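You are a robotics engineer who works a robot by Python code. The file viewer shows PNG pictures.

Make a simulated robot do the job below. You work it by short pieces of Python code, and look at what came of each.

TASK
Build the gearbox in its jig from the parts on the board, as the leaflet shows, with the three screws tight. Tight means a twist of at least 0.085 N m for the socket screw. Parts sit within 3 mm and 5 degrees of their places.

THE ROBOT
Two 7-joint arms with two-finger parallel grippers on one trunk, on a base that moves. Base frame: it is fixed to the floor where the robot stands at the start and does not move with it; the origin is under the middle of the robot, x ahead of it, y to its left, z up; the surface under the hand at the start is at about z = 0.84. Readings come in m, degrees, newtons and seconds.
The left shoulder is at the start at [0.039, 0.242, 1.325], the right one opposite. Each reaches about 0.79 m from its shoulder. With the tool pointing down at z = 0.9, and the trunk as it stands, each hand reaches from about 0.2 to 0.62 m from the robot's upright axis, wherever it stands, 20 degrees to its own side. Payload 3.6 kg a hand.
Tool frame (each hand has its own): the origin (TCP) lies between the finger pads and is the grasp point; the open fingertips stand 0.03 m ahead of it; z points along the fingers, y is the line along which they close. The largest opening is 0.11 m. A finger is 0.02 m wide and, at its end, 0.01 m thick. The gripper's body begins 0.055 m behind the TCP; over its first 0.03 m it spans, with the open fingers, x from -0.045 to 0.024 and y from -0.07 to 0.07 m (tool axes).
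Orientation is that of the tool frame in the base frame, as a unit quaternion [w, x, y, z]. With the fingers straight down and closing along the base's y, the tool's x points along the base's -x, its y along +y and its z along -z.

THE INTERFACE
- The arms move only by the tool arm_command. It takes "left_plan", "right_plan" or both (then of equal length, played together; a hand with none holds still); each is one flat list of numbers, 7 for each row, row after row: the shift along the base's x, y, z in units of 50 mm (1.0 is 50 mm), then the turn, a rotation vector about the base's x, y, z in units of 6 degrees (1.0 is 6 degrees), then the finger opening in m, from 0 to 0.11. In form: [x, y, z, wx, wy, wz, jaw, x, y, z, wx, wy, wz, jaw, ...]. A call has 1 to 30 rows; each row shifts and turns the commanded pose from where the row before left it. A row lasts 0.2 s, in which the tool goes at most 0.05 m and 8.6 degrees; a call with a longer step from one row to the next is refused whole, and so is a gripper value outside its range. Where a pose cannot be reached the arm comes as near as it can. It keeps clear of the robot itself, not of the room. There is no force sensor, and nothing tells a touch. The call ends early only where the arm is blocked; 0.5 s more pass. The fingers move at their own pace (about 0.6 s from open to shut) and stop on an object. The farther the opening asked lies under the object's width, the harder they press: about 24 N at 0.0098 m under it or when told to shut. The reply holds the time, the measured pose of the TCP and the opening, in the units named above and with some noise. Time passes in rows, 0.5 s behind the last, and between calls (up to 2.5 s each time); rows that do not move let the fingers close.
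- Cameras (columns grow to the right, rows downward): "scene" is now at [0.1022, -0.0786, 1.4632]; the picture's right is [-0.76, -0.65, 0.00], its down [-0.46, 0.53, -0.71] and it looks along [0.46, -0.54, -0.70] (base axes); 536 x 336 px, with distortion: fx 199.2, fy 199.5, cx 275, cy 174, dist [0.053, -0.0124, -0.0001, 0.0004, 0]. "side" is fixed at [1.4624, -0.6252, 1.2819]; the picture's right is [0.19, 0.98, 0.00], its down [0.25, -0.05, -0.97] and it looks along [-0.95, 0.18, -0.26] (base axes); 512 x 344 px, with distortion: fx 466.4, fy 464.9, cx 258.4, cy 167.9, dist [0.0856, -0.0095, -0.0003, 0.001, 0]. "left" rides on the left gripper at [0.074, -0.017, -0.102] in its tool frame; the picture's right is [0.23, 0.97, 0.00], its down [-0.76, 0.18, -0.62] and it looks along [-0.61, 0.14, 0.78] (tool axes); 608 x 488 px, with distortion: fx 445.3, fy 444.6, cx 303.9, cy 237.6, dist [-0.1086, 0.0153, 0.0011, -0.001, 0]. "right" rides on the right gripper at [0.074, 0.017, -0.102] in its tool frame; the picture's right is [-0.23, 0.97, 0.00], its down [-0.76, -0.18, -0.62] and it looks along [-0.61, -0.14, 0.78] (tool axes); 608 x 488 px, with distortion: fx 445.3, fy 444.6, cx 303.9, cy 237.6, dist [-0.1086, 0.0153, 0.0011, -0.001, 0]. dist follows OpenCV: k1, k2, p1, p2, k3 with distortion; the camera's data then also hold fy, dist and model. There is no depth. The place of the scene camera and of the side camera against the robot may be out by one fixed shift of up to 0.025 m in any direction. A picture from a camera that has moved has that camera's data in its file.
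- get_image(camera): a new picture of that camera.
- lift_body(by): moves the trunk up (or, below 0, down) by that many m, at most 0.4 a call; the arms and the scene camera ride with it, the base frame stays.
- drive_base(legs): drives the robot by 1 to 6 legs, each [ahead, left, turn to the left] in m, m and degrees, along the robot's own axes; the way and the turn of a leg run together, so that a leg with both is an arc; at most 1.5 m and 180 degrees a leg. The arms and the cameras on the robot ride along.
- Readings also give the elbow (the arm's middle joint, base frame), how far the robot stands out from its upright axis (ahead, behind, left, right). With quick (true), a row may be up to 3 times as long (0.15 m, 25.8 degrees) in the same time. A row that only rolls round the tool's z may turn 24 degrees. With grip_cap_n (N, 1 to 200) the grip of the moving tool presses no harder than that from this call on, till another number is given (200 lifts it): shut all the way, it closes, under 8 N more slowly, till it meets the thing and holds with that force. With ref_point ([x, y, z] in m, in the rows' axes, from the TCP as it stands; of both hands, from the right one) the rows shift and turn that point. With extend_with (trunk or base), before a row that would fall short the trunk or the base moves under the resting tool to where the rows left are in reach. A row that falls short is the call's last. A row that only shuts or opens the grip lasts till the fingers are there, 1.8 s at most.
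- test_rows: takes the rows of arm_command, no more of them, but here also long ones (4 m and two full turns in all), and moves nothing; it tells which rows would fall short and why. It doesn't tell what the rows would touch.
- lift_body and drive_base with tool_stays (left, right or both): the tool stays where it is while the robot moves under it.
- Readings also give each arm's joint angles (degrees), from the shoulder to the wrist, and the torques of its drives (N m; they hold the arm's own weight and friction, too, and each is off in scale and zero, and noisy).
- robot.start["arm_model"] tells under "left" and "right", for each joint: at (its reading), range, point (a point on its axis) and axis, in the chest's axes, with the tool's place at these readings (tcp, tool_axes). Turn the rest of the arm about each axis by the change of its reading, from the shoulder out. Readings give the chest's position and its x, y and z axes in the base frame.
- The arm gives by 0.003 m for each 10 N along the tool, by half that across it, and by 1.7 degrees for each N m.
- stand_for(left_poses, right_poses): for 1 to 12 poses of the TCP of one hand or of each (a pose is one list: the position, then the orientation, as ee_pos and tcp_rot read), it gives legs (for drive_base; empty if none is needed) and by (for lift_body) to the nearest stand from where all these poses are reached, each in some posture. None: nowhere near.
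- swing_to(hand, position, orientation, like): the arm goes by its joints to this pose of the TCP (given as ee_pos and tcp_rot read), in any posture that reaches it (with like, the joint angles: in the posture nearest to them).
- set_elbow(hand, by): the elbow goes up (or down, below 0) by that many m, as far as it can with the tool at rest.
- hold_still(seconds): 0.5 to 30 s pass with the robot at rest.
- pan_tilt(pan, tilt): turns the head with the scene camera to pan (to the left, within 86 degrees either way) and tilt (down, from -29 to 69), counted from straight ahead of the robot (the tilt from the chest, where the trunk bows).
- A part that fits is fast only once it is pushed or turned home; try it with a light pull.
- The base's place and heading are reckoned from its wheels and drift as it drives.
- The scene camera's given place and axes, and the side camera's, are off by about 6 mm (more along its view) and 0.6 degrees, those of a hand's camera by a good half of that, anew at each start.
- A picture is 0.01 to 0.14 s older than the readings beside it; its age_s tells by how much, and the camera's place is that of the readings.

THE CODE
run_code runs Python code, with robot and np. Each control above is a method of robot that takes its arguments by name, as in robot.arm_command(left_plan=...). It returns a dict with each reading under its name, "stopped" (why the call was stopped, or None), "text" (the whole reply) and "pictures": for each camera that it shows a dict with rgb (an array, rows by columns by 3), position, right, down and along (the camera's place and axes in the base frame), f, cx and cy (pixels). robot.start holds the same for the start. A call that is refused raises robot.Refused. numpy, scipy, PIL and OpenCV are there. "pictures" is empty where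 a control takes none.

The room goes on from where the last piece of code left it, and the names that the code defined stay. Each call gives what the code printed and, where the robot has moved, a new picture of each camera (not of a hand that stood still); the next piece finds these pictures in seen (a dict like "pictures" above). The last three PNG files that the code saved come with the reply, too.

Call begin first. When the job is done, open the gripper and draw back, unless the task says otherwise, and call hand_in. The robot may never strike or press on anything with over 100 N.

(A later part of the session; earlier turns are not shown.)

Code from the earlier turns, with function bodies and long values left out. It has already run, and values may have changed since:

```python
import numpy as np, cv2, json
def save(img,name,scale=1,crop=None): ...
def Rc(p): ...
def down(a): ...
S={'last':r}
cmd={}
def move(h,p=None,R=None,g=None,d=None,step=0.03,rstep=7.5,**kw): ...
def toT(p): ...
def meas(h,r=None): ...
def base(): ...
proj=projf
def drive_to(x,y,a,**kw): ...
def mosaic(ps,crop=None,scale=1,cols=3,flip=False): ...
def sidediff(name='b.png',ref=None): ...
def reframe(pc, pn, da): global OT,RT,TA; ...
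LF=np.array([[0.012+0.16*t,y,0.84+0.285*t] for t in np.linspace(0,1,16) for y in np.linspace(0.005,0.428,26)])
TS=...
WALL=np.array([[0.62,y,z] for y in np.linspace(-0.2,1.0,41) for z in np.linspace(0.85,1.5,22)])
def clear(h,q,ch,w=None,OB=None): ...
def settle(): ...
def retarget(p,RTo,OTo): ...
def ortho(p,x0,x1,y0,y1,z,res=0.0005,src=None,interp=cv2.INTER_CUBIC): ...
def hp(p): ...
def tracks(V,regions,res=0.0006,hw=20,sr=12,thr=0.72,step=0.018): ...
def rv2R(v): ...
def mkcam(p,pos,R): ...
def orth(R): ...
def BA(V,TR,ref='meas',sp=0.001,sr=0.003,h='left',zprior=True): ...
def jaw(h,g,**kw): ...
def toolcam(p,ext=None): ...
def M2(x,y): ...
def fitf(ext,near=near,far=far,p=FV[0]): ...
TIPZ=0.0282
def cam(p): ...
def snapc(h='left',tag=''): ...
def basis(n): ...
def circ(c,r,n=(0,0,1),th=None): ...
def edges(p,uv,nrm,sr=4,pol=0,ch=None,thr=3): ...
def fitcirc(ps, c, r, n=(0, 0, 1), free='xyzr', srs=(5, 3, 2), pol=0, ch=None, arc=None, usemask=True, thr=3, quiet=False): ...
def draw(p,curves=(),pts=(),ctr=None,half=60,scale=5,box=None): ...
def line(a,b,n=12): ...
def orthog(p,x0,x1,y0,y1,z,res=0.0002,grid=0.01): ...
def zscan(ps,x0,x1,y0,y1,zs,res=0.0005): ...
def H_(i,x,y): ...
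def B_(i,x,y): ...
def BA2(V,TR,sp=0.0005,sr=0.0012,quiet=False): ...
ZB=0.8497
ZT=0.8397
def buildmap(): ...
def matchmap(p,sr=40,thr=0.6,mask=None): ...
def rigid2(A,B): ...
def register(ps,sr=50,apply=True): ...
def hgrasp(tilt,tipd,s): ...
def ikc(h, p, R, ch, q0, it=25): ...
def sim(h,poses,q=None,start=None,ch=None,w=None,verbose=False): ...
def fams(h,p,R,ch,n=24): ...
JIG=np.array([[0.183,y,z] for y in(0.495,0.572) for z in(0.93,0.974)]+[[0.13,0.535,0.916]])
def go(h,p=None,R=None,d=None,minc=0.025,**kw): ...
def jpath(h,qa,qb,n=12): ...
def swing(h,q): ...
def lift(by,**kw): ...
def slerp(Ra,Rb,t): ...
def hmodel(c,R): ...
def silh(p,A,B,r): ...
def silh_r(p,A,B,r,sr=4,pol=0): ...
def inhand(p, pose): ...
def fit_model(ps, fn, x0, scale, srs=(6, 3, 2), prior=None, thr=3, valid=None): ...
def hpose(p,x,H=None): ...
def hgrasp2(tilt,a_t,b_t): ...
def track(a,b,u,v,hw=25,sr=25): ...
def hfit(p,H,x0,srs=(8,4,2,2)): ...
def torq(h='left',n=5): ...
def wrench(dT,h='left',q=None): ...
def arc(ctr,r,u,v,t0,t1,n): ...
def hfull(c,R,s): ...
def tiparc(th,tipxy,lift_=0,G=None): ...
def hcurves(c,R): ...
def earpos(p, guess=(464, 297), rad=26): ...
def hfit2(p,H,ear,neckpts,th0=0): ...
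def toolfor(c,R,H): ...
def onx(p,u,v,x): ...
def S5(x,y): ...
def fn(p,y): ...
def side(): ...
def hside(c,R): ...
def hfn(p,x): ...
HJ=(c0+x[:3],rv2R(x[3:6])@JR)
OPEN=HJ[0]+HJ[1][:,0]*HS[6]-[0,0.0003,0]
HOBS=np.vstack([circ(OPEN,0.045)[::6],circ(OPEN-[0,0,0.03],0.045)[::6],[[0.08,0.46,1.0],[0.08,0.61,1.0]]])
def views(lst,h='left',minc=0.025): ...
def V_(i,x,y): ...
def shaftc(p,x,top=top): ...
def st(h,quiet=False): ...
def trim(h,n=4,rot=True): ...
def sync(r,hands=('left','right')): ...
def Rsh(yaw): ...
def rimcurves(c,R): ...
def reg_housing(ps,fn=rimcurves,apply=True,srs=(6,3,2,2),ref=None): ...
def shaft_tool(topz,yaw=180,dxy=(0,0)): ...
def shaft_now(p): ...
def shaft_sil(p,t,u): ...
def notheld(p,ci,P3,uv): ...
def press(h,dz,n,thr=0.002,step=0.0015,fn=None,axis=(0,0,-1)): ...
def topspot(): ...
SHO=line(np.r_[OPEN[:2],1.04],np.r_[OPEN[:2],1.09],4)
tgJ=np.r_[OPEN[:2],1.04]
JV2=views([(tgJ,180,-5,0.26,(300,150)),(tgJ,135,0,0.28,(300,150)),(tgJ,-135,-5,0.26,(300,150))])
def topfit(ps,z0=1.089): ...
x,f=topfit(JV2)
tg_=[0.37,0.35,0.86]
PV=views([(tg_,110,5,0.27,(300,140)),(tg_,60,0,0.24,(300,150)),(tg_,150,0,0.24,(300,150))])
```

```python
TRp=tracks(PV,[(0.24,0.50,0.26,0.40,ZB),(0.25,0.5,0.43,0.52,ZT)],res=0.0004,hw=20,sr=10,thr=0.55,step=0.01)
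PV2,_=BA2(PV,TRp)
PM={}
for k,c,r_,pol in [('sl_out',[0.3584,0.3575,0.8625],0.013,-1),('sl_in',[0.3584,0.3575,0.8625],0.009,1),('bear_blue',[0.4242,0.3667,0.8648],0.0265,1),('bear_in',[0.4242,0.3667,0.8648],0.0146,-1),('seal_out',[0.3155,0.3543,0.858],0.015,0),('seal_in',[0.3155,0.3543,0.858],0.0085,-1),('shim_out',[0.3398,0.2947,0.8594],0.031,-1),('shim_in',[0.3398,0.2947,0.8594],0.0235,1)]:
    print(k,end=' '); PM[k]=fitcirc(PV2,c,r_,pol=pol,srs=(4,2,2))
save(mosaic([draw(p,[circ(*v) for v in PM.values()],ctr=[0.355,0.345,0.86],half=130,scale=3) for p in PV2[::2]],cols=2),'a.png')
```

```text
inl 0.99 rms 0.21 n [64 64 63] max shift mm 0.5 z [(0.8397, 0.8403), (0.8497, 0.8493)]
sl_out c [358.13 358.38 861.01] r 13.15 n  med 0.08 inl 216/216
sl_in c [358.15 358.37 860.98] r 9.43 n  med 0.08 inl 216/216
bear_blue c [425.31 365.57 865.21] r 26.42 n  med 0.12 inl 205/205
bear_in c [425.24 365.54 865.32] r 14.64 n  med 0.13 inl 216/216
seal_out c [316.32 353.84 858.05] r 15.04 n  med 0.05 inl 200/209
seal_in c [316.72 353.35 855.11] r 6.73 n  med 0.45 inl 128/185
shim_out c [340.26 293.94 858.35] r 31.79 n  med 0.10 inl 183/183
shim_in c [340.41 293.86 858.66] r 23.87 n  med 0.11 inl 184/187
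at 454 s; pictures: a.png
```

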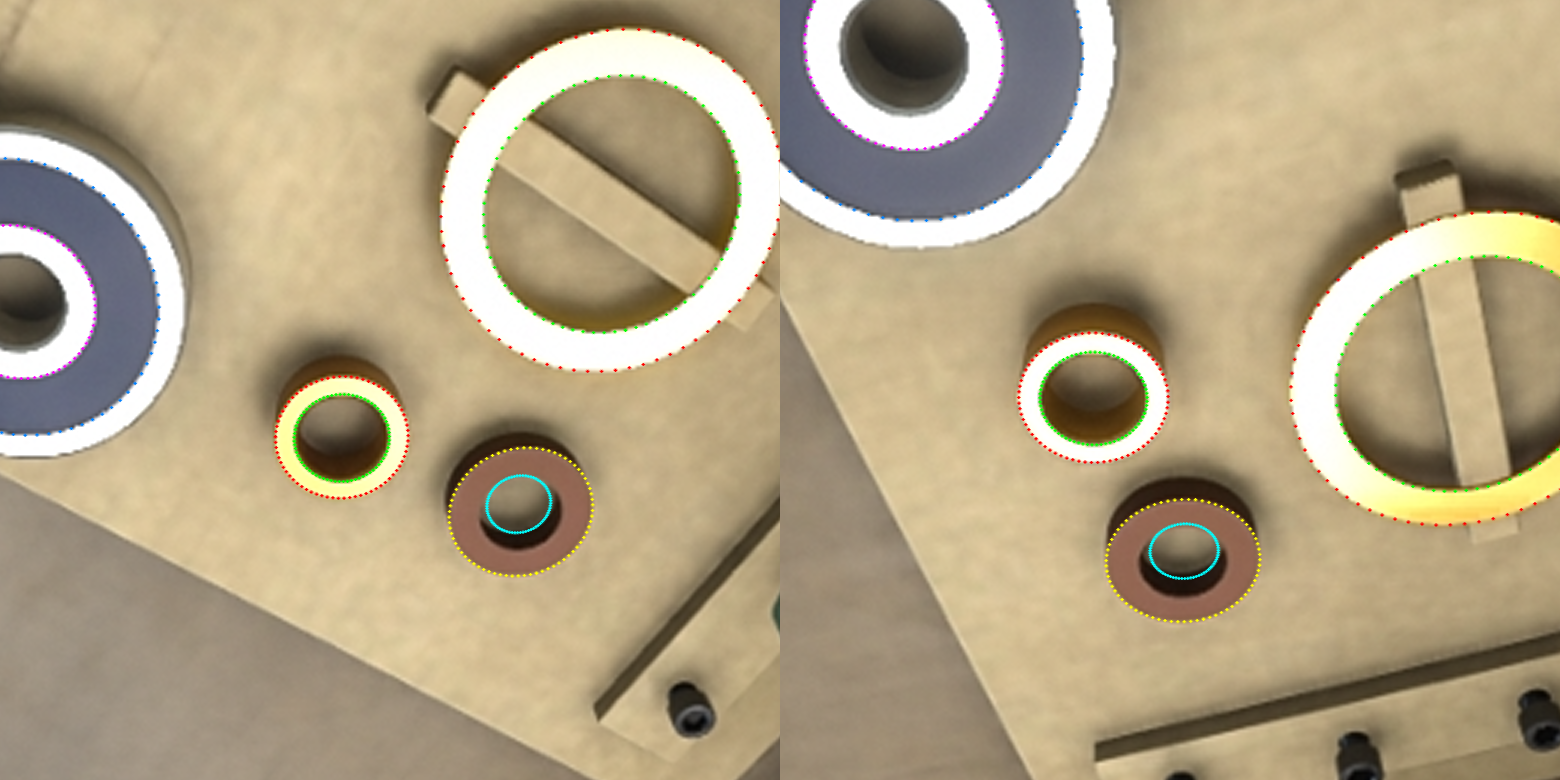

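```python
def fingermask(p):
    # pixels hidden by the fingers and the body at this opening
    c=toolcam(p); w=p['w']/2; m=np.ones((488,608),np.uint8)
    for s_ in(1,-1):
        for z0,z1,t in((0.003,TIPZ+0.001,0.0125),(-0.055,0.005,0.019)):
            P3=np.array([[x,s_*(w+y),z] for x in(-0.0105,0.0105) for y in(-0.0002,t) for z in(z0,z1)]); cv2.fillConvexPoly(m,cv2.convexHull(np.round(proj(c,P3)).astype(np.int32)),0)
    cv2.fillPoly(m,[np.array([[0,274],[608,360],[608,488],[0,488]])],0)
    return cv2.erode(m,np.ones((5,5),np.uint8))
def vis(p,ci,P3,uv):
    if 'fm' not in p: p['fm']=fingermask(p)
    return p['fm'][np.clip(uv[:,1].astype(int),0,487),np.clip(uv[:,0].astype(int),0,607)]>0
def circ_xy(p,c,rs,srs=(8,4,2),n=(0,0,1),freez=False):
    # rs: list of (radius, dz, polarity)
    c=np.array(c,float)
    x=fit_model([p],lambda p,x:[(circ(c+[x[0],x[1],dz+(x[2] if freez else 0)],r_,n),pol) for r_,dz,pol in rs],np.zeros(3),[.001]*3,srs=srs,valid=vis,prior=[.02]*3)
    return c+x
def centre_on(c,rs,h='left',srs=(8,4,2),off=(0,0)):
    settle(); p=snapc(h); cc=circ_xy(p,c,rs,srs); d=(cc-p['tool'][0])[:2]-off; print('part',np.round(cc*1000,1),'offset',np.round(d*1000,2),'tcp z %.1f'%(p['tool'][0][2]*1000)); return p,cc,np.r_[d,0]
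SL=PM['sl_out'][0]; SLR=[(0.01315,0,0),(0.00943,0,0)]
Rg=down(205)
go('left',np.r_[SL[:2],0.92],Rg,g=0.038); st('left')
p,cc,d=centre_on(SL,SLR); move('left',d=d+[0,0,-0.024],step=0.01)
p,cc,d=centre_on(SL,SLR); st('left')
save(draw(p,[circ(cc,r_) for r_,_,_ in SLR],box=(150,0,470,260),scale=3),'a.png')
```

```text
left p [0.3569 0.3586 0.9206] err mm [-1.2  0.2  0.6] rot [ 0.15  0.05 -0.21] w 0.0376 J [-14.6, 111.5, -11.2, 89.5, -83.9, 66.1, 72.4] t 455.9
fit med 0.34 inl 144/144
part [358.4 359.4 861. ] offset [ 0.24 -0.69] tcp z 919.9
fit med 0.31 inl 135/147
part [357.2 357.9 861. ] offset [-0.26 -1.85] tcp z 897.7
left p [0.3577 0.3591 0.8976] err mm [-0.7  1.4  1.6] rot [ 0.15  0.05 -0.21] w 0.0376 J [-20.2, 109.7, -7.7, 88.4, -84.7, 63.5, 73.7] t 458.0
at 458 s; pictures: scene, left, side, a.png
```

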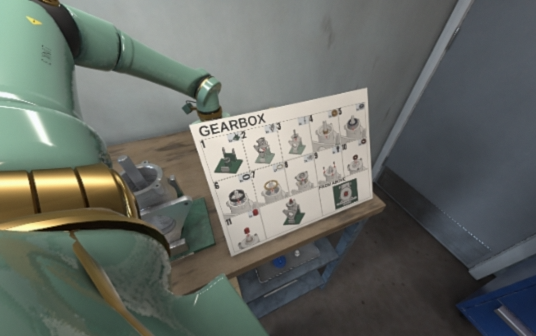

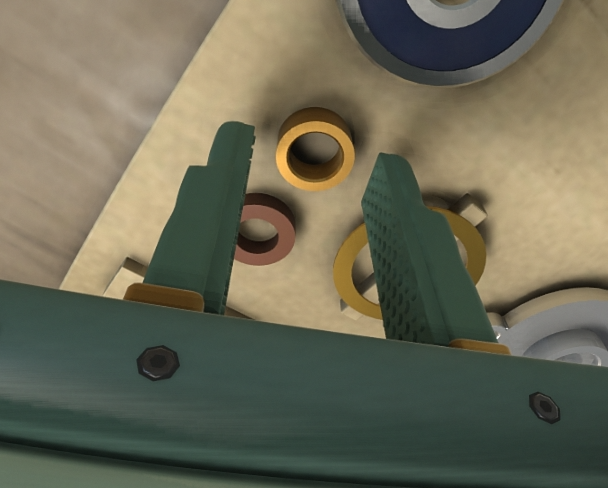

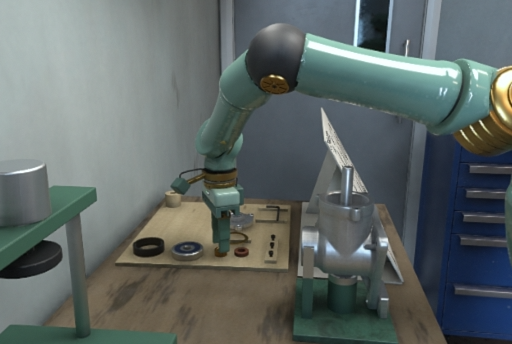

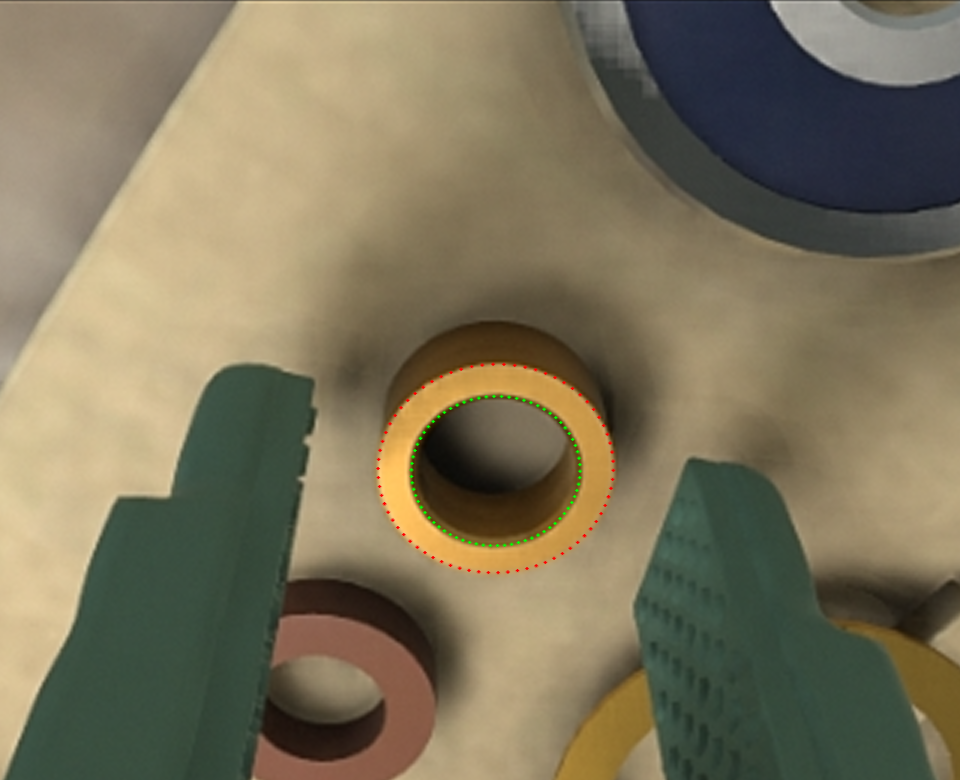

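```python
move('left',d=d*0.8+[0,0,-0.0155],step=0.005); p,cc,d=centre_on(SL,SLR); st('left')
if np.linalg.norm(d)>0.0007: move('left',d=d); p,cc,d=centre_on(SL,SLR)
jaw('left',0.0,grip_cap_n=15); p,cc,d=centre_on(SL,SLR); st('left')
PIN=p['tool'][1].T@(cc-p['tool'][0]); print(PIN*1000)
move('left',d=[0,0,0.04],step=0.008); settle(); st('left'); p2=snapc(); print(track(p,p2,316,175,hw=30,sr=6))
def held(p,rs,pin=None,srs=(3,2,2),free='xy'):
    pin=PIN if pin is None else pin; c=toolcam(p); c['fm']=fingermask(p)
    def f(q,x): n=np.array([x[3],0,-1.]); return [(circ(pin+x[:3]+n*dz,r_,n),pol) for r_,dz,pol in rs]
    x=fit_model([c],f,np.zeros(4),[.001]*3+[.02],srs=srs,valid=vis,prior=[.003,.003,.0003 if 'z' not in free else .003,1e-4 if 't' not in free else .05])
    print('in hand',np.round((pin+x[:3])*1000,2),'tilt %.1f'%np.degrees(x[3])); return pin+x[:3],x[3],draw(c,[a for a,_ in f(c,x)],ctr=pin,half=int(rs[0][0]*3600+25),scale=700/2/int(rs[0][0]*3600+25))
PIN,_,im=held(p2,SLR); held(p2,SLR,free='xyzt'); save(im,'a.png')
```

```text
fit med 0.43 inl 142/144
part [358.1 358.5 861. ] offset [0.14 1.08] tcp z 879.4
left p [0.3576 0.357  0.879 ] err mm [-0.6  0.8 -1.5] rot [ 0.15  0.05 -0.21] w 0.0376 J [-26.3, 109.1, -3.4, 87.1, -84.5, 61.5, 74.4] t 459.7
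fit med 0.44 inl 139/143
part [358.  358.5 861. ] offset [0.17 1.11] tcp z 879.4
fit med 0.53 inl 70/99
part [356.1 357.6 861. ] offset [-0.92 -0.56] tcp z 881.1
left p [0.357  0.3576 0.8799] err mm [-1.3  0.3 -0.6] rot [ 0.15  0.05 -0.21] w 0.0249 J [-25.8, 109.1, -3.9, 87.3, -84.6, 61.7, 74.5] t 462.5
[-1.0599  0.2037 20.0543]
left p [0.3569 0.3583 0.922 ] err mm [-1.4  1.   1.5] rot [ 0.15  0.05 -0.21] w 0.0249 J [-14.8, 111.8, -10.8, 89.4, -83.7, 66.3, 72.4] t 464.4
[-1.34  6.03  0.5 ]
fit med 0.29 inl 97/105
in hand [-0.66  0.05 19.27] tilt -0.0
fit med 0.25 inl 96/103
in hand [ 0.08 -0.17 17.99] tilt -1.4
at 464 s; pictures: scene, left, side, a.png
```

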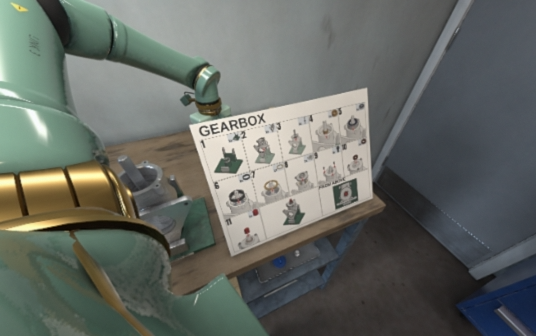

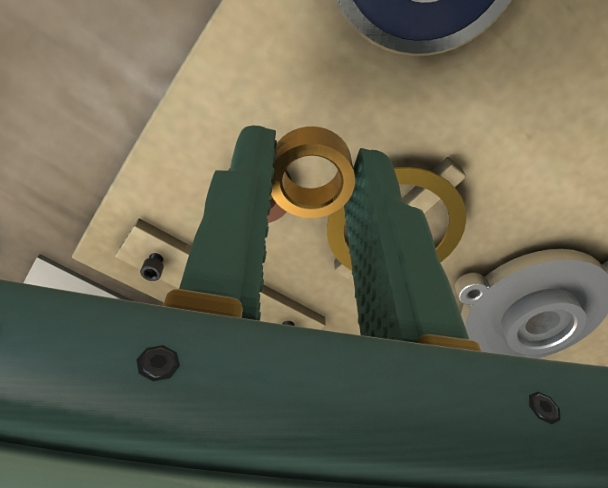

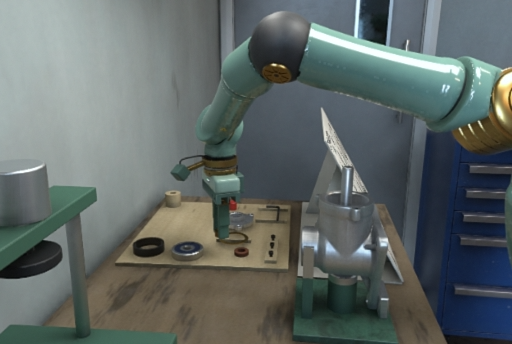

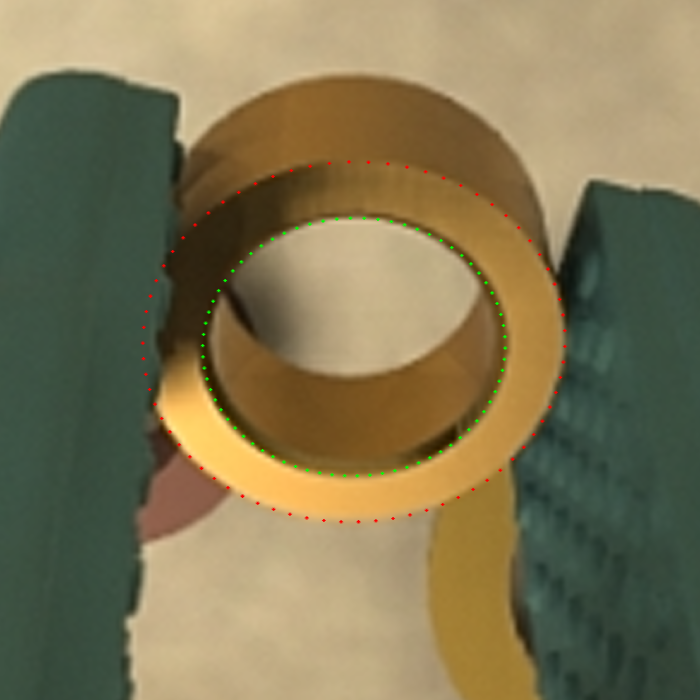

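```python
def up_to_jig(yaw=180,z=1.19,dz=0.27):
    go('left',d=[0,0.03,0.98-cmd['left'][0][2]] if cmd['left'][0][2]<0.97 else [0,0,0]); go('left',[0.34,0.47,1.0],down(yaw))
    lift(dz); print(toT(S['last']['left_elbow']))
    go('left',[0.20,0.55,z],down(yaw)); st('left')
up_to_jig()
TOP=np.r_[OPEN[:2],1.090]
def see_top(p,top=None,srs=(8,4,2),rim=True):
    top=TOP if top is None else top
    def f(p,x):
        t=top+[x[0],x[1],0]; u=np.array([0,0,1.]); return [(L_,0) for L_ in silh(p,t-u*0.005,t-u*0.03,0.0085)]+[(circ(t,0.0065),0)]
    x=fit_model([p],f,[0,0],[.001]*2,srs=srs,valid=vis); out=top+[x[0],x[1],0]; cur=[a for a,_ in f(p,x)]
    if rim:
        y=fit_model([p],lambda p,y:rimcurves(HJ[0]+[y[0],y[1],0],HJ[1]),x,[.001]*2,srs=srs[1:],valid=vis); print('rim off',np.round(y*1000,2)); cur+=[a for a,_ in rimcurves(HJ[0]+[y[0],y[1],0],HJ[1])]
    t,R=p['tool']; print('top',np.round(out*1000,2),'top - part',np.round((out-(t+R@PIN))*1000,2)); return out,cur
ims=[]
for z in(1.185,1.16):
    go('left',np.r_[TOP[:2],z],down(180)); settle(); st('left'); p=snapc(); tp_,cur=see_top(p); ims.append(draw(p,cur,box=(180,0,450,220),scale=3))
save(np.hstack(ims),'a.png')
```

```text
chest [-0.3208  0.5315  1.447 ] None []
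[0.1784 0.6661 1.6009]
left p [0.2    0.5523 1.1912] err mm [0.  2.3 1.2] rot [ 0.11 -0.23  0.11] w 0.0249 J [8.7, 131.2, -62.4, 132.9, -90.1, 33.0, 73.6] t 472.3
NOT GOING [0.1294 0.5347 1.185 ] (False, 0.062, array([   7.,  129.,  -58.,  142., -115.,   37.,  102.]), 2) left hand would fall short: row 1 (row 1: joint 4 at its end (1 is at the shoulder); short by 0.012 m and 0.0 degrees; the last pose is in reach with the trunk moved by 0.05 m; with extend_with the robot looks for a place from which the rows are in reach)
Traceback (most recent call last):
  File "code99", line 18, in <module>
    go('left',np.r_[TOP[:2],z],down(180)); settle(); st('left'); p=snapc(); tp_,cur=see_top(p); ims.append(draw(p,cur,box=(180,0,450,220),scale=3))
    ~~^^^^^^^^^^^^^^^^^^^^^^^^^^^^^^^^^^^
  File "code43", line 8, in go
    print('NOT GOING',p,o,t); raise RuntimeError('plan')
                              ^^^^^^^^^^^^^^^^^^^^^^^^^^
RuntimeError: plan
at 472 s; pictures: scene, right, left, side
```

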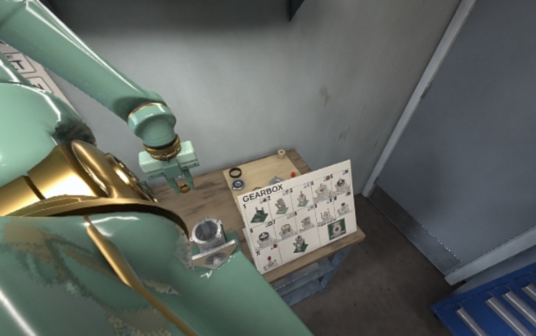

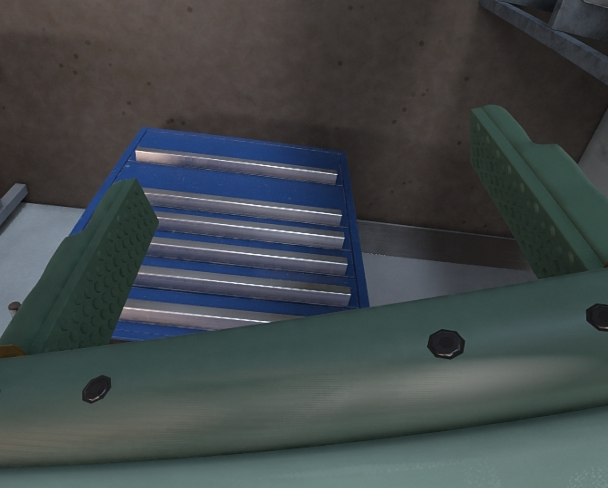

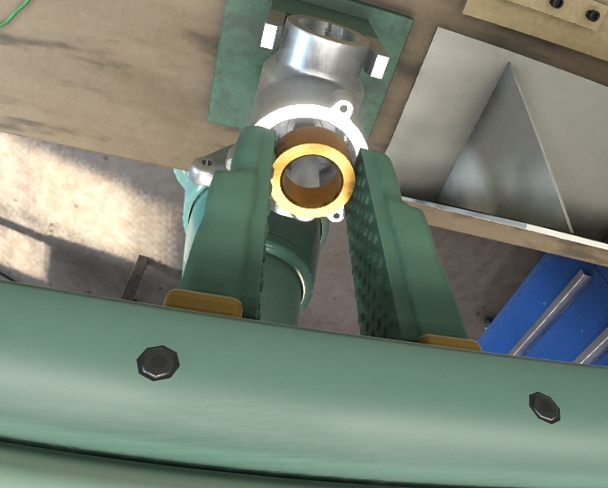

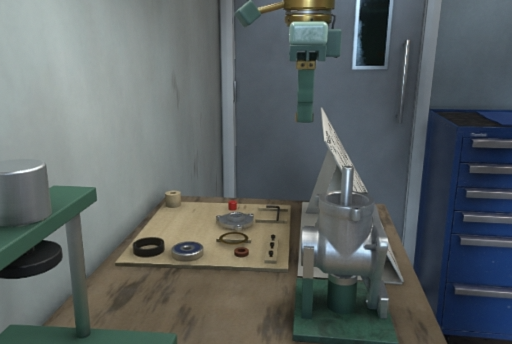

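```python
go('left',[0.27,0.55,1.2])
drive_to(-0.40,0.53,base()[1])
ims=[]
for z in(1.185,1.16):
    go('left',np.r_[TOP[:2],z],down(180)); settle(); st('left'); p=snapc(); 
    if z>1.18: register([p],sr=20)
    tp_,cur=see_top(p); ims.append(draw(p,cur,box=(180,0,450,220),scale=3))
save(np.hstack(ims),'a.png'); print(toT(S['last']['left_elbow']))
```

```text
base (array([-0.4004,  0.5307]), np.float64(-71.15)) None [0.384, 0.316, 0.661, 0.611] []
left p [0.1315 0.5355 1.183 ] err mm [ 2.   0.8 -2. ] rot [-0.04  0.32  0.11] w 0.0249 J [7.1, 128.8, -60.3, 129.5, -87.7, 33.9, 71.0] t 476.5
reg 52 / 52 shift [3.8 3.4] yaw -0.84 rms 0.45
frame -103.29115017642181 [ 0.3883 -0.1184  0.    ] base (array([-0.4014,  0.5206]), np.float64(-70.31))
reg 47 / 47 shift [ 0. -0.] yaw 0.02 rms 0.37
frame -103.27018255214865 [ 0.3882 -0.1187  0.    ] base (array([-0.4015,  0.5208]), np.float64(-70.33))
fit med 0.29 inl 91/96
fit med 0.31 inl 114/118
rim off [0.65 0.23]
top [ 130.42  535.18 1090.  ] top - part [  1.11   1.46 -74.12]
left p [0.1317 0.5347 1.1591] err mm [ 2.2  0.  -0.9] rot [0.03 0.41 0.2 ] w 0.0249 J [4.0, 125.0, -60.2, 127.7, -92.8, 31.6, 75.4] t 477.7
fit med 0.25 inl 74/84
fit med 0.31 inl 95/101
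rim off [-0.2  -0.17]
top [ 129.83  534.86 1090.  ] top - part [ -0.65  -0.05 -50.01]
[0.0912 0.6664 1.6062]
at 478 s; pictures: scene, right, left, side, a.png
```

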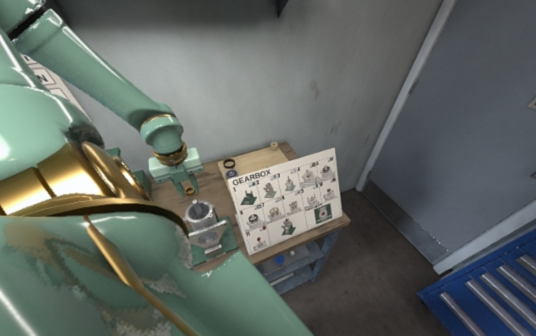

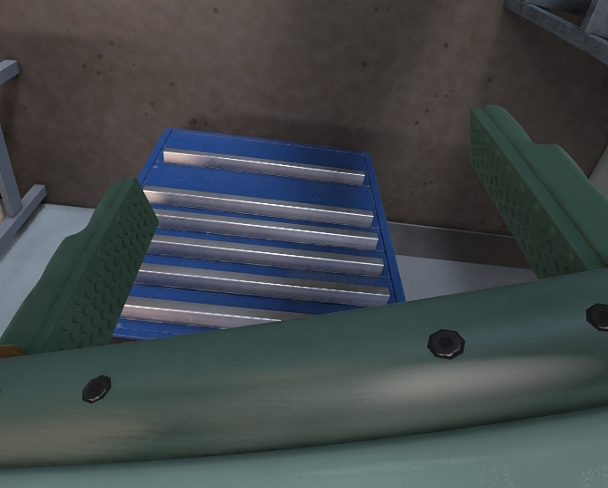

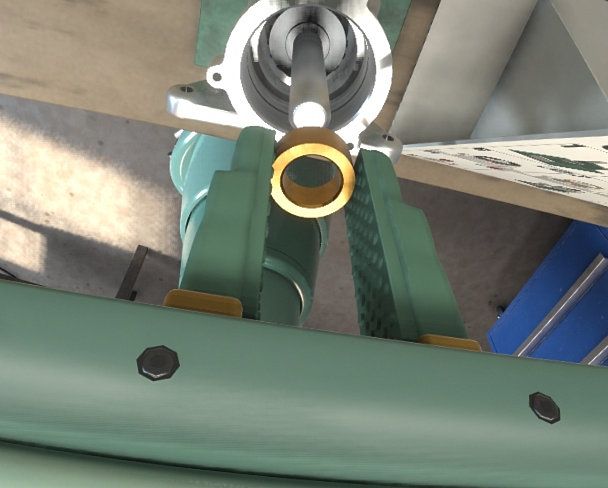

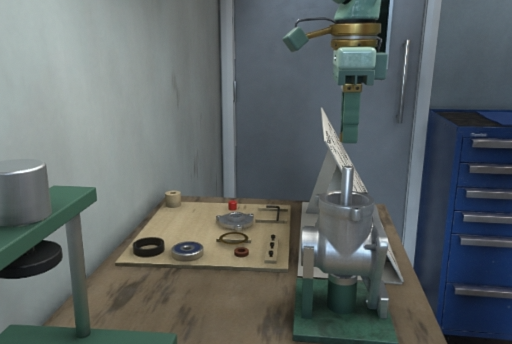

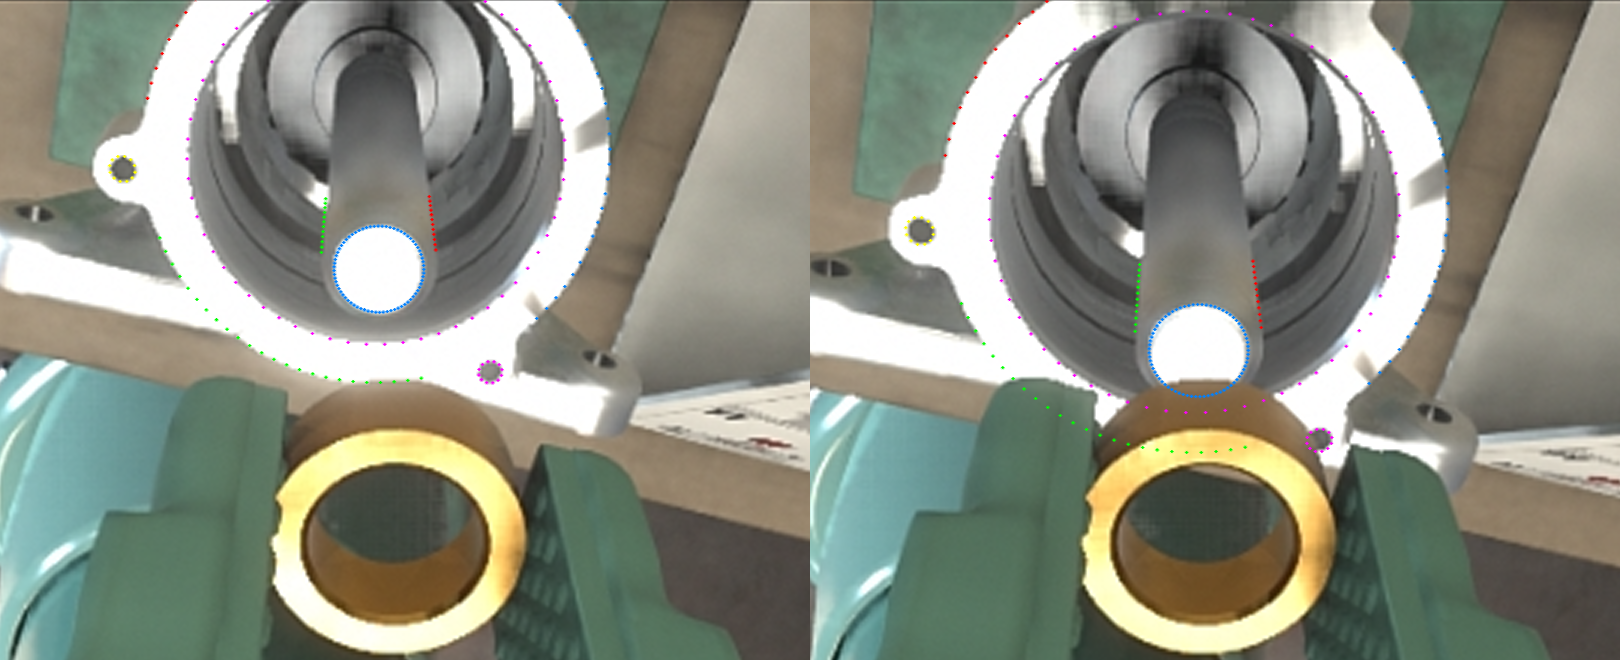

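```python
move('left',d=[-0.0006,0,-0.034],step=0.008); settle(); st('left'); ims=[]
for dz in(0,0.006,0.006):
    if dz: move('left',d=[0,0,-dz],step=0.002); settle(); st('left')
    p=snapc(); _,_,im=held(p,SLR,free='xyzt'); t,R=p['tool']; ims.append(draw(p,[circ(np.r_[(t+R@PIN)[:2],1.09],0.0065)],box=(240,90,390,240),scale=3.5))
save(np.hstack(ims),'a.png')
```

```text
left p [0.1311 0.5352 1.1233] err mm [ 2.3  0.5 -2.7] rot [0.12 0.34 0.2 ] w 0.0249 J [0.4, 118.7, -59.8, 125.0, -102.7, 30.2, 84.1] t 479.5
fit med 0.16 inl 100/105
in hand [ 0.82 -0.35 17.14] tilt -1.7
left p [0.1317 0.5351 1.1196] err mm [ 2.8  0.4 -0.4] rot [0.12 0.34 0.2 ] w 0.0249 J [0.1, 117.8, -59.8, 124.5, -103.5, 30.1, 84.6] t 480.8
fit med 0.20 inl 103/105
in hand [ 1.03 -0.43 16.76] tilt -2.2
left p [0.1312 0.5358 1.1136] err mm [ 2.4  1.1 -0.4] rot [0.12 0.34 0.2 ] w 0.0249 J [-0.2, 116.7, -59.8, 123.8, -104.8, 30.2, 85.5] t 482.2
fit med 0.16 inl 100/104
in hand [ 0.96 -0.4  16.92] tilt -1.9
at 482 s; pictures: scene, left, side, a.png
```

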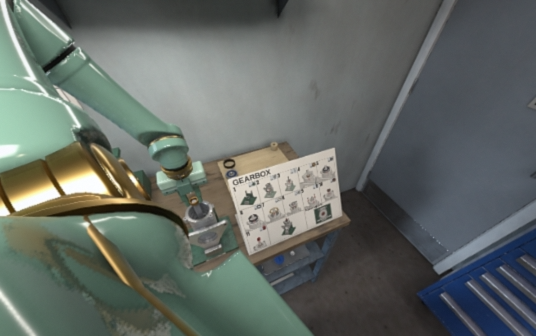

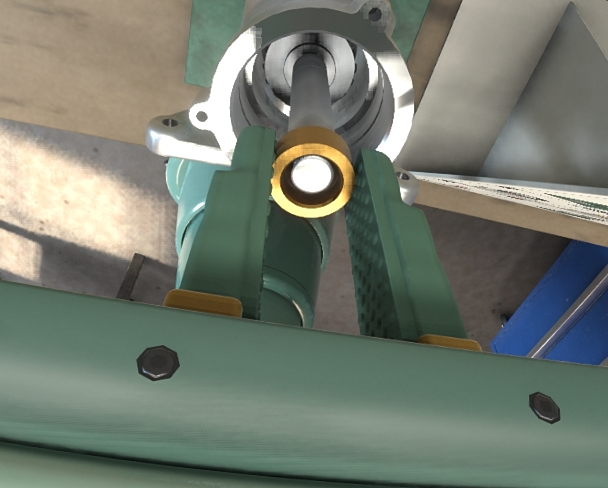

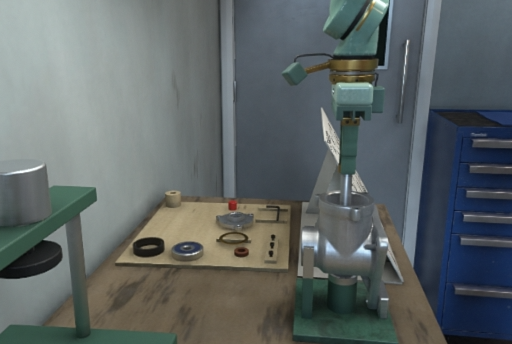

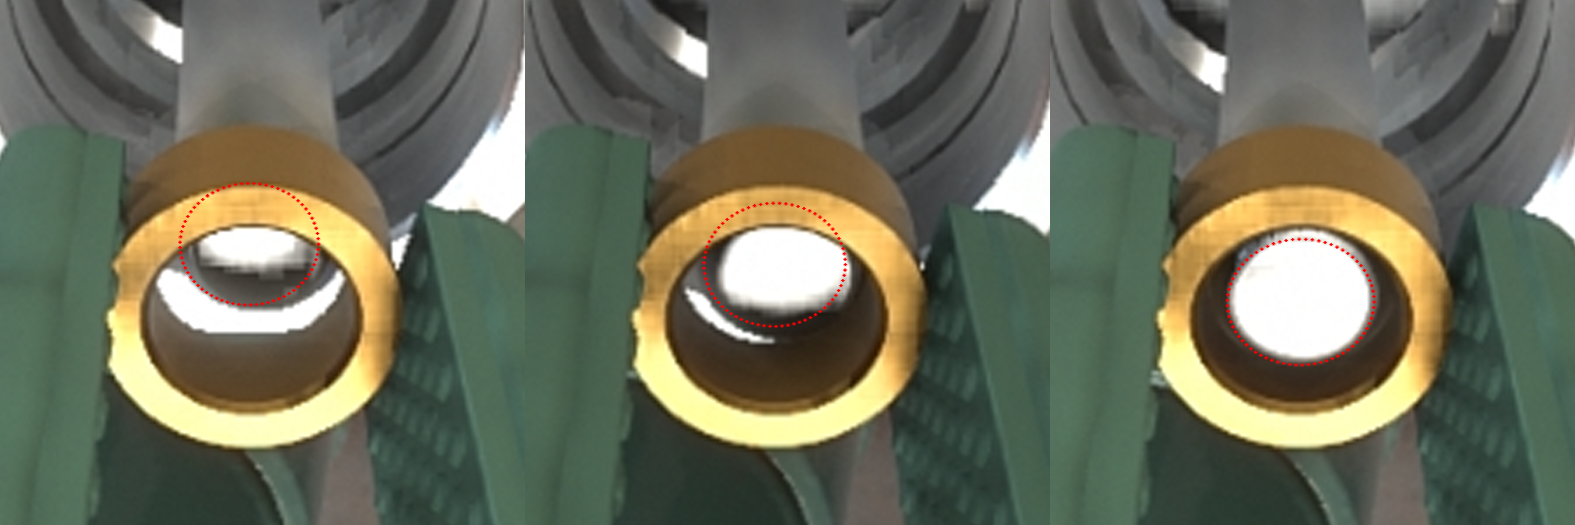

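```python
press('left',0.02,2,step=0.005); press('left',0.0125,2,step=0.004)
jaw('left',0.030); settle(); p=snapc(); st('left')
move('left',d=[0,0,0.035],step=0.008); move('left',d=[0,0,0.08],step=0.02); jaw('left',0.11); settle(); p2=snapc()
def look_jig(lst=((180,5,0.25),(130,8,0.25),(230,8,0.25))):
    return views([(np.r_[OPEN[:2],1.02],y,pt,d,(300,130)) for y,pt,d in lst])
JV3=look_jig()
save(mosaic([draw(p,[circ(np.r_[OPEN[:2],0.997],0.013)],ctr=np.r_[OPEN[:2],1.03],half=90,scale=3) for p in JV3],cols=3),'a.png')
```

```text
[ 130.8  534.4 1093.7] err [ 2.  -0.3 -0.3] 
[ 130.1  535.5 1072.2] err [ 1.3  0.8 -1.8] 
[ 131.7  535.1 1060.5] err [ 2.8  0.4 -1. ] 
[ 129.9  533.9 1048.9] err [ 1.1 -0.8 -0.1] 
left p [0.1295 0.5339 1.049 ] err mm [ 0.7 -0.8 -0. ] rot [0.1 0.5 0.2] w 0.0297 J [-2.6, 104.2, -59.2, 116.5, -117.8, 32.9, 92.2] t 490.4
left p [0.1496 0.5394 1.1478] err mm [ 2.3 -0.3  1. ] rot [0.05 0.27 0.27] w 0.1099 J [0.5, 123.9, -60.2, 126.7, -106.5, 28.2, 89.1] t 496.0
left p [0.1414 0.5307 1.1477] err mm [0.9 1.4 0.1] rot [-0.03  0.02  0.28] w 0.1099 J [-6.9, 127.1, -59.5, 128.6, -119.4, 13.3, 61.1] t 498.4
left p [0.1337 0.5473 1.1461] err mm [ 1.   0.8 -1.5] rot [-0.04  0.03  0.19] w 0.1099 J [18.3, 118.1, -67.6, 129.5, -117.5, 50.8, 134.4] t 502.2
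at 502 s; pictures: scene, left, side, a.png
```

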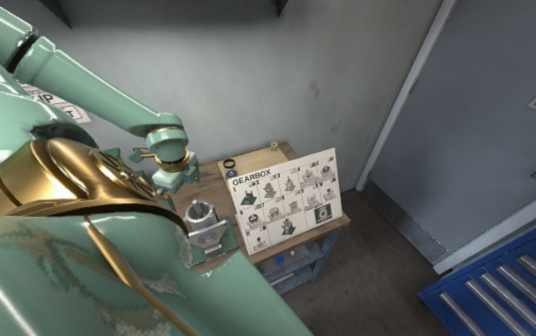

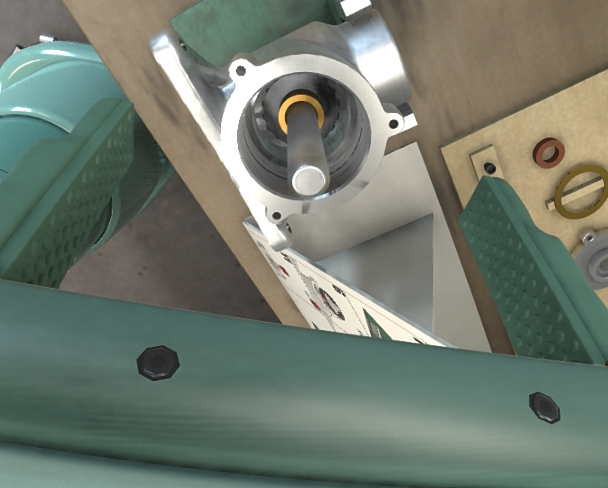

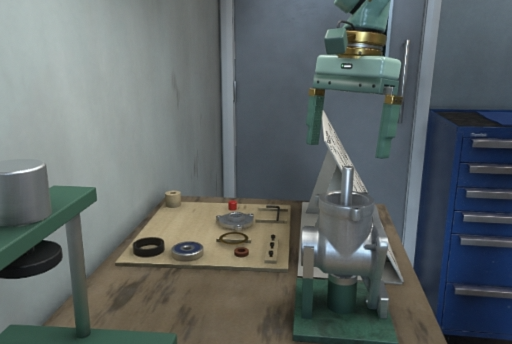

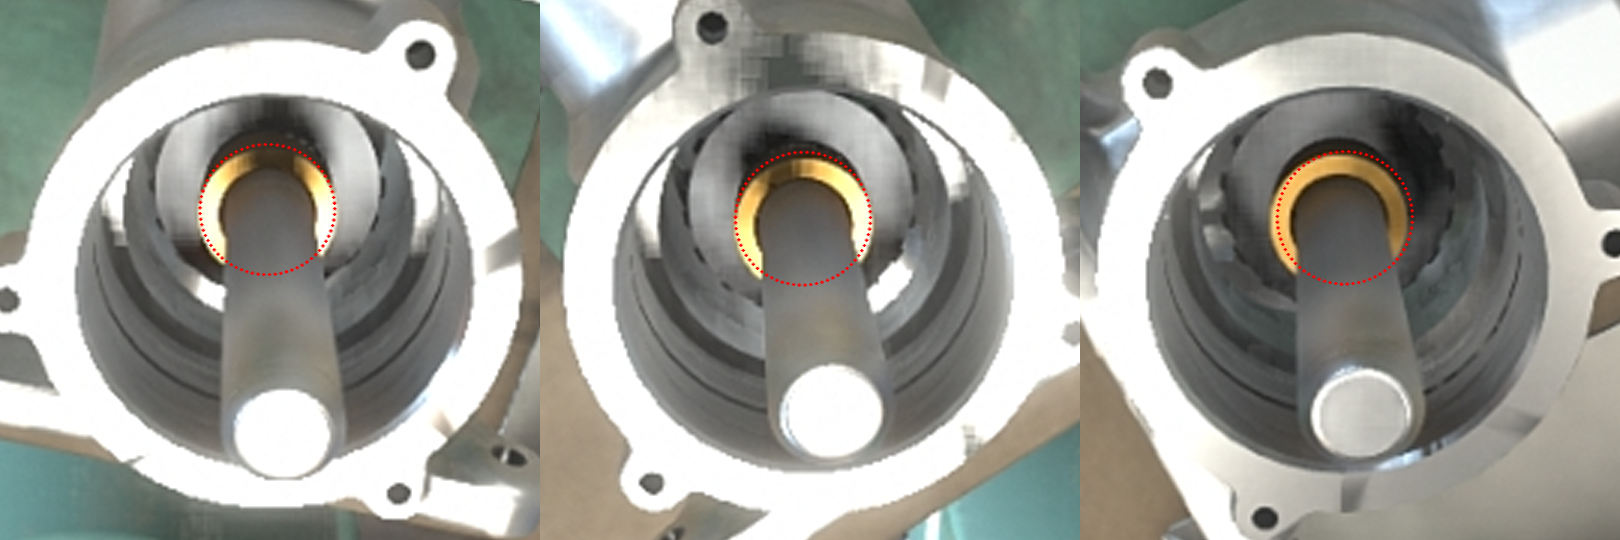

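```python
def lock(ps,fn=rimcurves,srs=(5,3,2)):
    # shift each view so that the housing's rim falls on the model
    out=[]
    for p in ps:
        x=fit_model([p],lambda p,x:fn(HJ[0]+x,HJ[1]),np.zeros(3),[.001]*3,srs=srs,prior=[.003,.003,.0004],valid=vis); print(' lock',np.round(x*1000,2))
        q=mkcam(p,p['position']-x,Rc(p)); q['tool']=(p['tool'][0]-x,p['tool'][1]); out.append(q)
    return out
def near_side(p,P3):
    v=(p['position']-OPEN)[:2]; v/=np.linalg.norm(v); d=(P3-OPEN)[:,:2]; return d@v>-0.45*np.linalg.norm(d,axis=1)
JL=lock(JV3); fitcirc(JL,np.r_[OPEN[:2],0.997],0.013,free='xyz',pol=-1,ch=[1,0,-1],arc=near_side,srs=(3,2,2)); topfit(JL)
def down_to_board(yaw=150,dz=-0.27):
    go('left',[0.2,0.55,1.2],down(yaw)); go('left',[0.27,0.50,1.25],down(yaw))
    drive_to(-0.322,base()[0][1],base()[1]); lift(dz); st('left'); print(toT(S['last']['left_elbow']))
down_to_board()
```

```text
fit med 0.25 inl 157/161
 lock [-0.06 -0.66  0.03]
fit med 0.30 inl 155/159
 lock [-0.56 -0.04 -0.29]
fit med 0.13 inl 145/154
 lock [-1.08 -0.34 -0.67]
c [129.36 535.31 998.83] r 13.00 n  med 0.17 inl 102/133
fit med 0.29 inl 307/348
[ 129.5  535.2 1089.4   -0.6    4.     6.6]
base (array([-0.3224,  0.5213]), np.float64(-70.13)) None [0.383, 0.296, 0.713, 0.612] []
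chest [-0.3037  0.465   1.1774] None []
left p [0.3508 0.4994 0.9814] err mm [0. 0. 0.] rot [0. 0. 0.] w 0.1099 J [21.1, 128.0, -58.5, 102.1, -66.1, 56.9, -2.5] t 511.6
[0.1684 0.6371 1.3464]
at 512 s; pictures: scene, right, left, side
```

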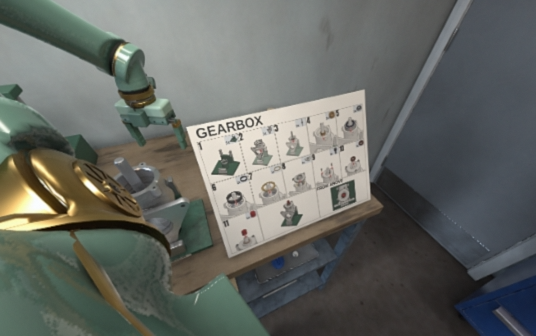

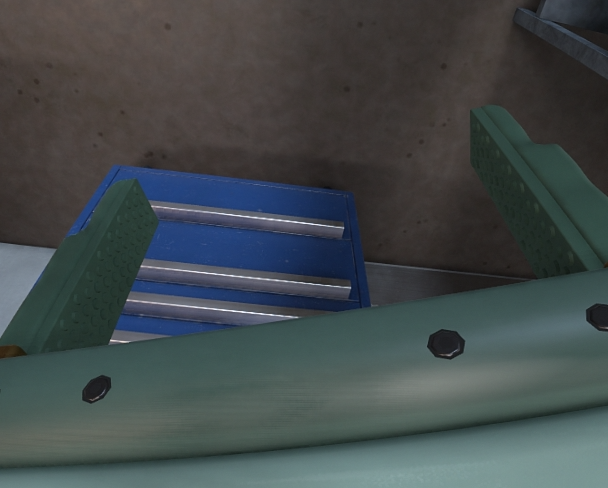

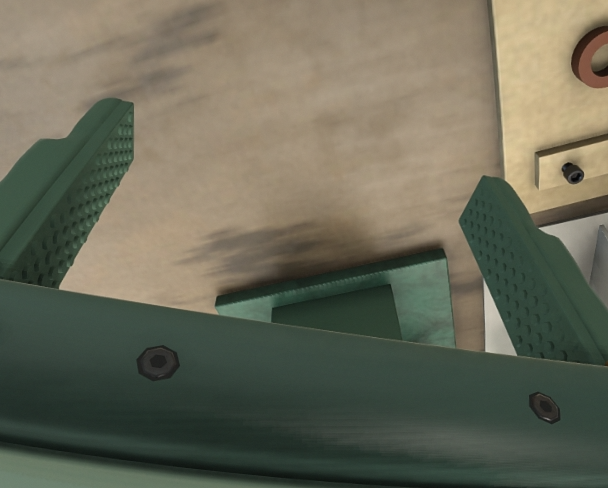

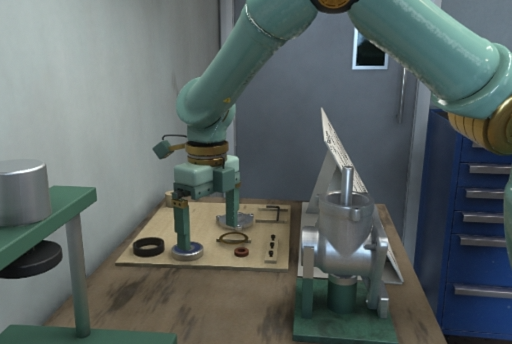

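```python
def grab(c,rs,yaw,ztip,wopen,cap=200,R=None,hover=0.05,srs0=(10,5,2)):
    c=np.array(c,float); R=down(yaw) if R is None else R
    tcp=lambda zt: np.r_[c[:2],zt]-R[:,2]*TIPZ
    off=(R[:,2]*TIPZ)[:2]
    go('left',tcp(ztip+hover),R,g=wopen); st('left')
    p,cc,d=centre_on(c,rs,srs=srs0,off=off); ez=[p['tool'][0][2]-cmd['left'][0][2]]; c=cc
    move('left',d=d+[0,0,-(hover-0.018)],step=0.01); p,cc,d=centre_on(c,rs,srs=(4,2,2),off=off); st('left'); ez.append(p['tool'][0][2]-cmd['left'][0][2]); c=(c+cc)/2
    return p,c,d,np.mean(ez),tcp(ztip)[2]
BR=[(0.0265,0,0),(0.0146,0,0)]
p,cB,d,ez,zt=grab([0.425,0.366,0.8653],BR,180,ZB+0.006,0.078)
save(draw(p,[circ(cB,r_) for r_,_,_ in BR],box=(100,0,520,300),scale=2.4),'a.png')
```

```text
left p [0.4259 0.3664 0.9326] err mm [ 0.9  0.4 -1.3] rot [-0.16 -0.02 -0.13] w 0.0779 J [-26.9, 114.1, -7.1, 70.7, -69.9, 68.2, 27.3] t 513.5
fit med 0.20 inl 147/147
part [425.7 366.1 865.3] offset [ 0.07 -1.26] tcp z 932.5
fit med 0.58 inl 124/147
part [425.6 366.7 865.3] offset [-0.47  0.96] tcp z 901.9
left p [0.4258 0.3652 0.9014] err mm [ 0.8  0.4 -0.5] rot [-0.16 -0.02 -0.13] w 0.0779 J [-35.9, 113.1, -1.5, 68.9, -68.2, 64.3, 28.2] t 515.7
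at 516 s; pictures: scene, left, side, a.png
```

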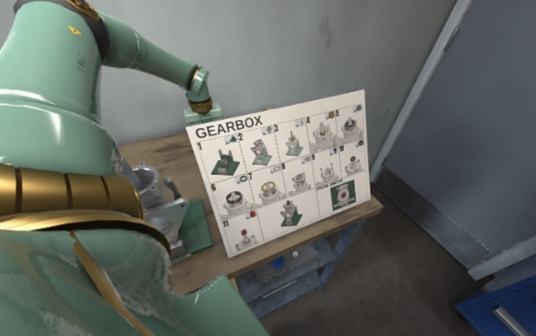

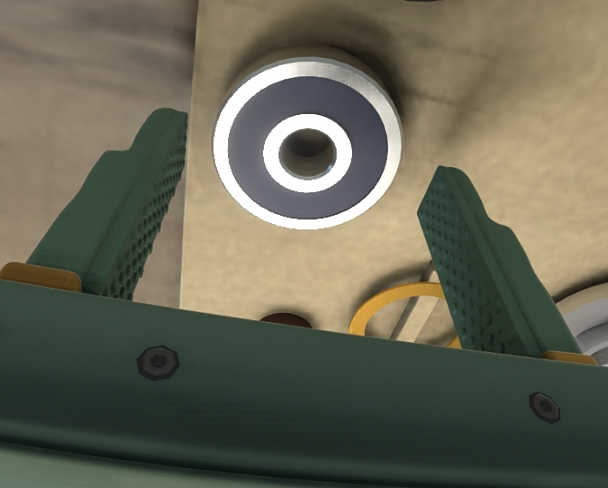

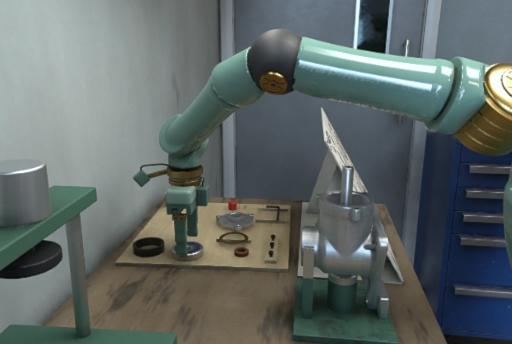

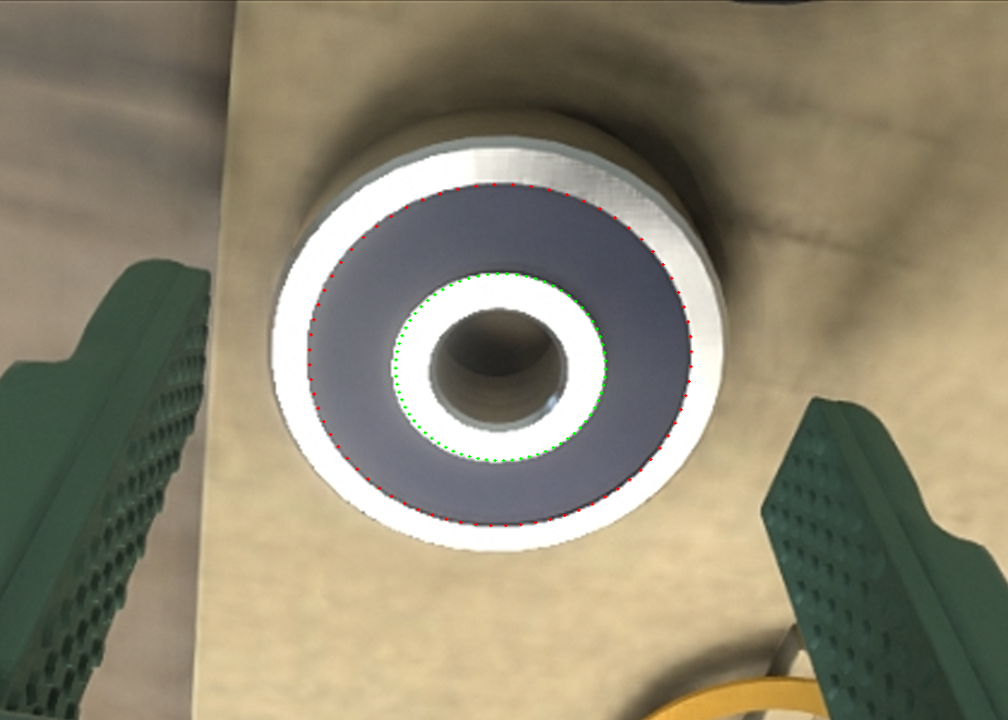

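```python
def finish_grab(c,d,ez,zt,rs,cap=200,wpre=None):
    move('left',np.r_[cmd['left'][0][:2]+d[:2]*0.8,zt-ez],step=0.005); settle(); st('left')
    if wpre: jaw('left',wpre)
    jaw('left',0.0,grip_cap_n=cap); p,cc,d=centre_on(c,rs,srs=(5,3,2)); st('left'); return p,p['tool'][1].T@(cc-p['tool'][0])
p,PIN=finish_grab(cB,d,ez,zt,BR,wpre=0.066); print(PIN*1000)
move('left',d=[0,0,0.03],step=0.006); settle(); st('left'); p2=snapc()
PIN,_,im=held(p2,BR); held(p2,BR,free='xyzt'); save(im,'a.png')
```

```text
left p [0.4235 0.3659 0.8825] err mm [-1.2  0.4 -2.1] rot [-0.16 -0.02 -0.13] w 0.0779 J [-40.8, 112.7, 1.4, 67.8, -66.9, 62.0, 28.4] t 517.2
fit med 0.37 inl 144/145
part [425.  366.4 865.3] offset [-0.17 -0.03] tcp z 884.1
left p [0.4246 0.3658 0.8839] err mm [-0.   0.3 -0.7] rot [-0.16 -0.02 -0.13] w 0.0632 J [-40.8, 112.7, 1.3, 67.8, -66.9, 62.1, 28.3] t 519.2
[-0.1765 -0.0263 18.7508]
left p [0.4251 0.3673 0.9142] err mm [ 0.4  1.8 -0.4] rot [ 0.    0.   -0.13] w 0.0632 J [-32.0, 113.5, -4.1, 69.9, -68.8, 65.7, 27.9] t 521.1
fit med 0.14 inl 145/145
in hand [ 0.16 -0.11 18.11] tilt -0.0
fit med 0.14 inl 145/145
in hand [ 0.19 -0.12 18.06] tilt -0.1
at 521 s; pictures: scene, left, side, a.png
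```

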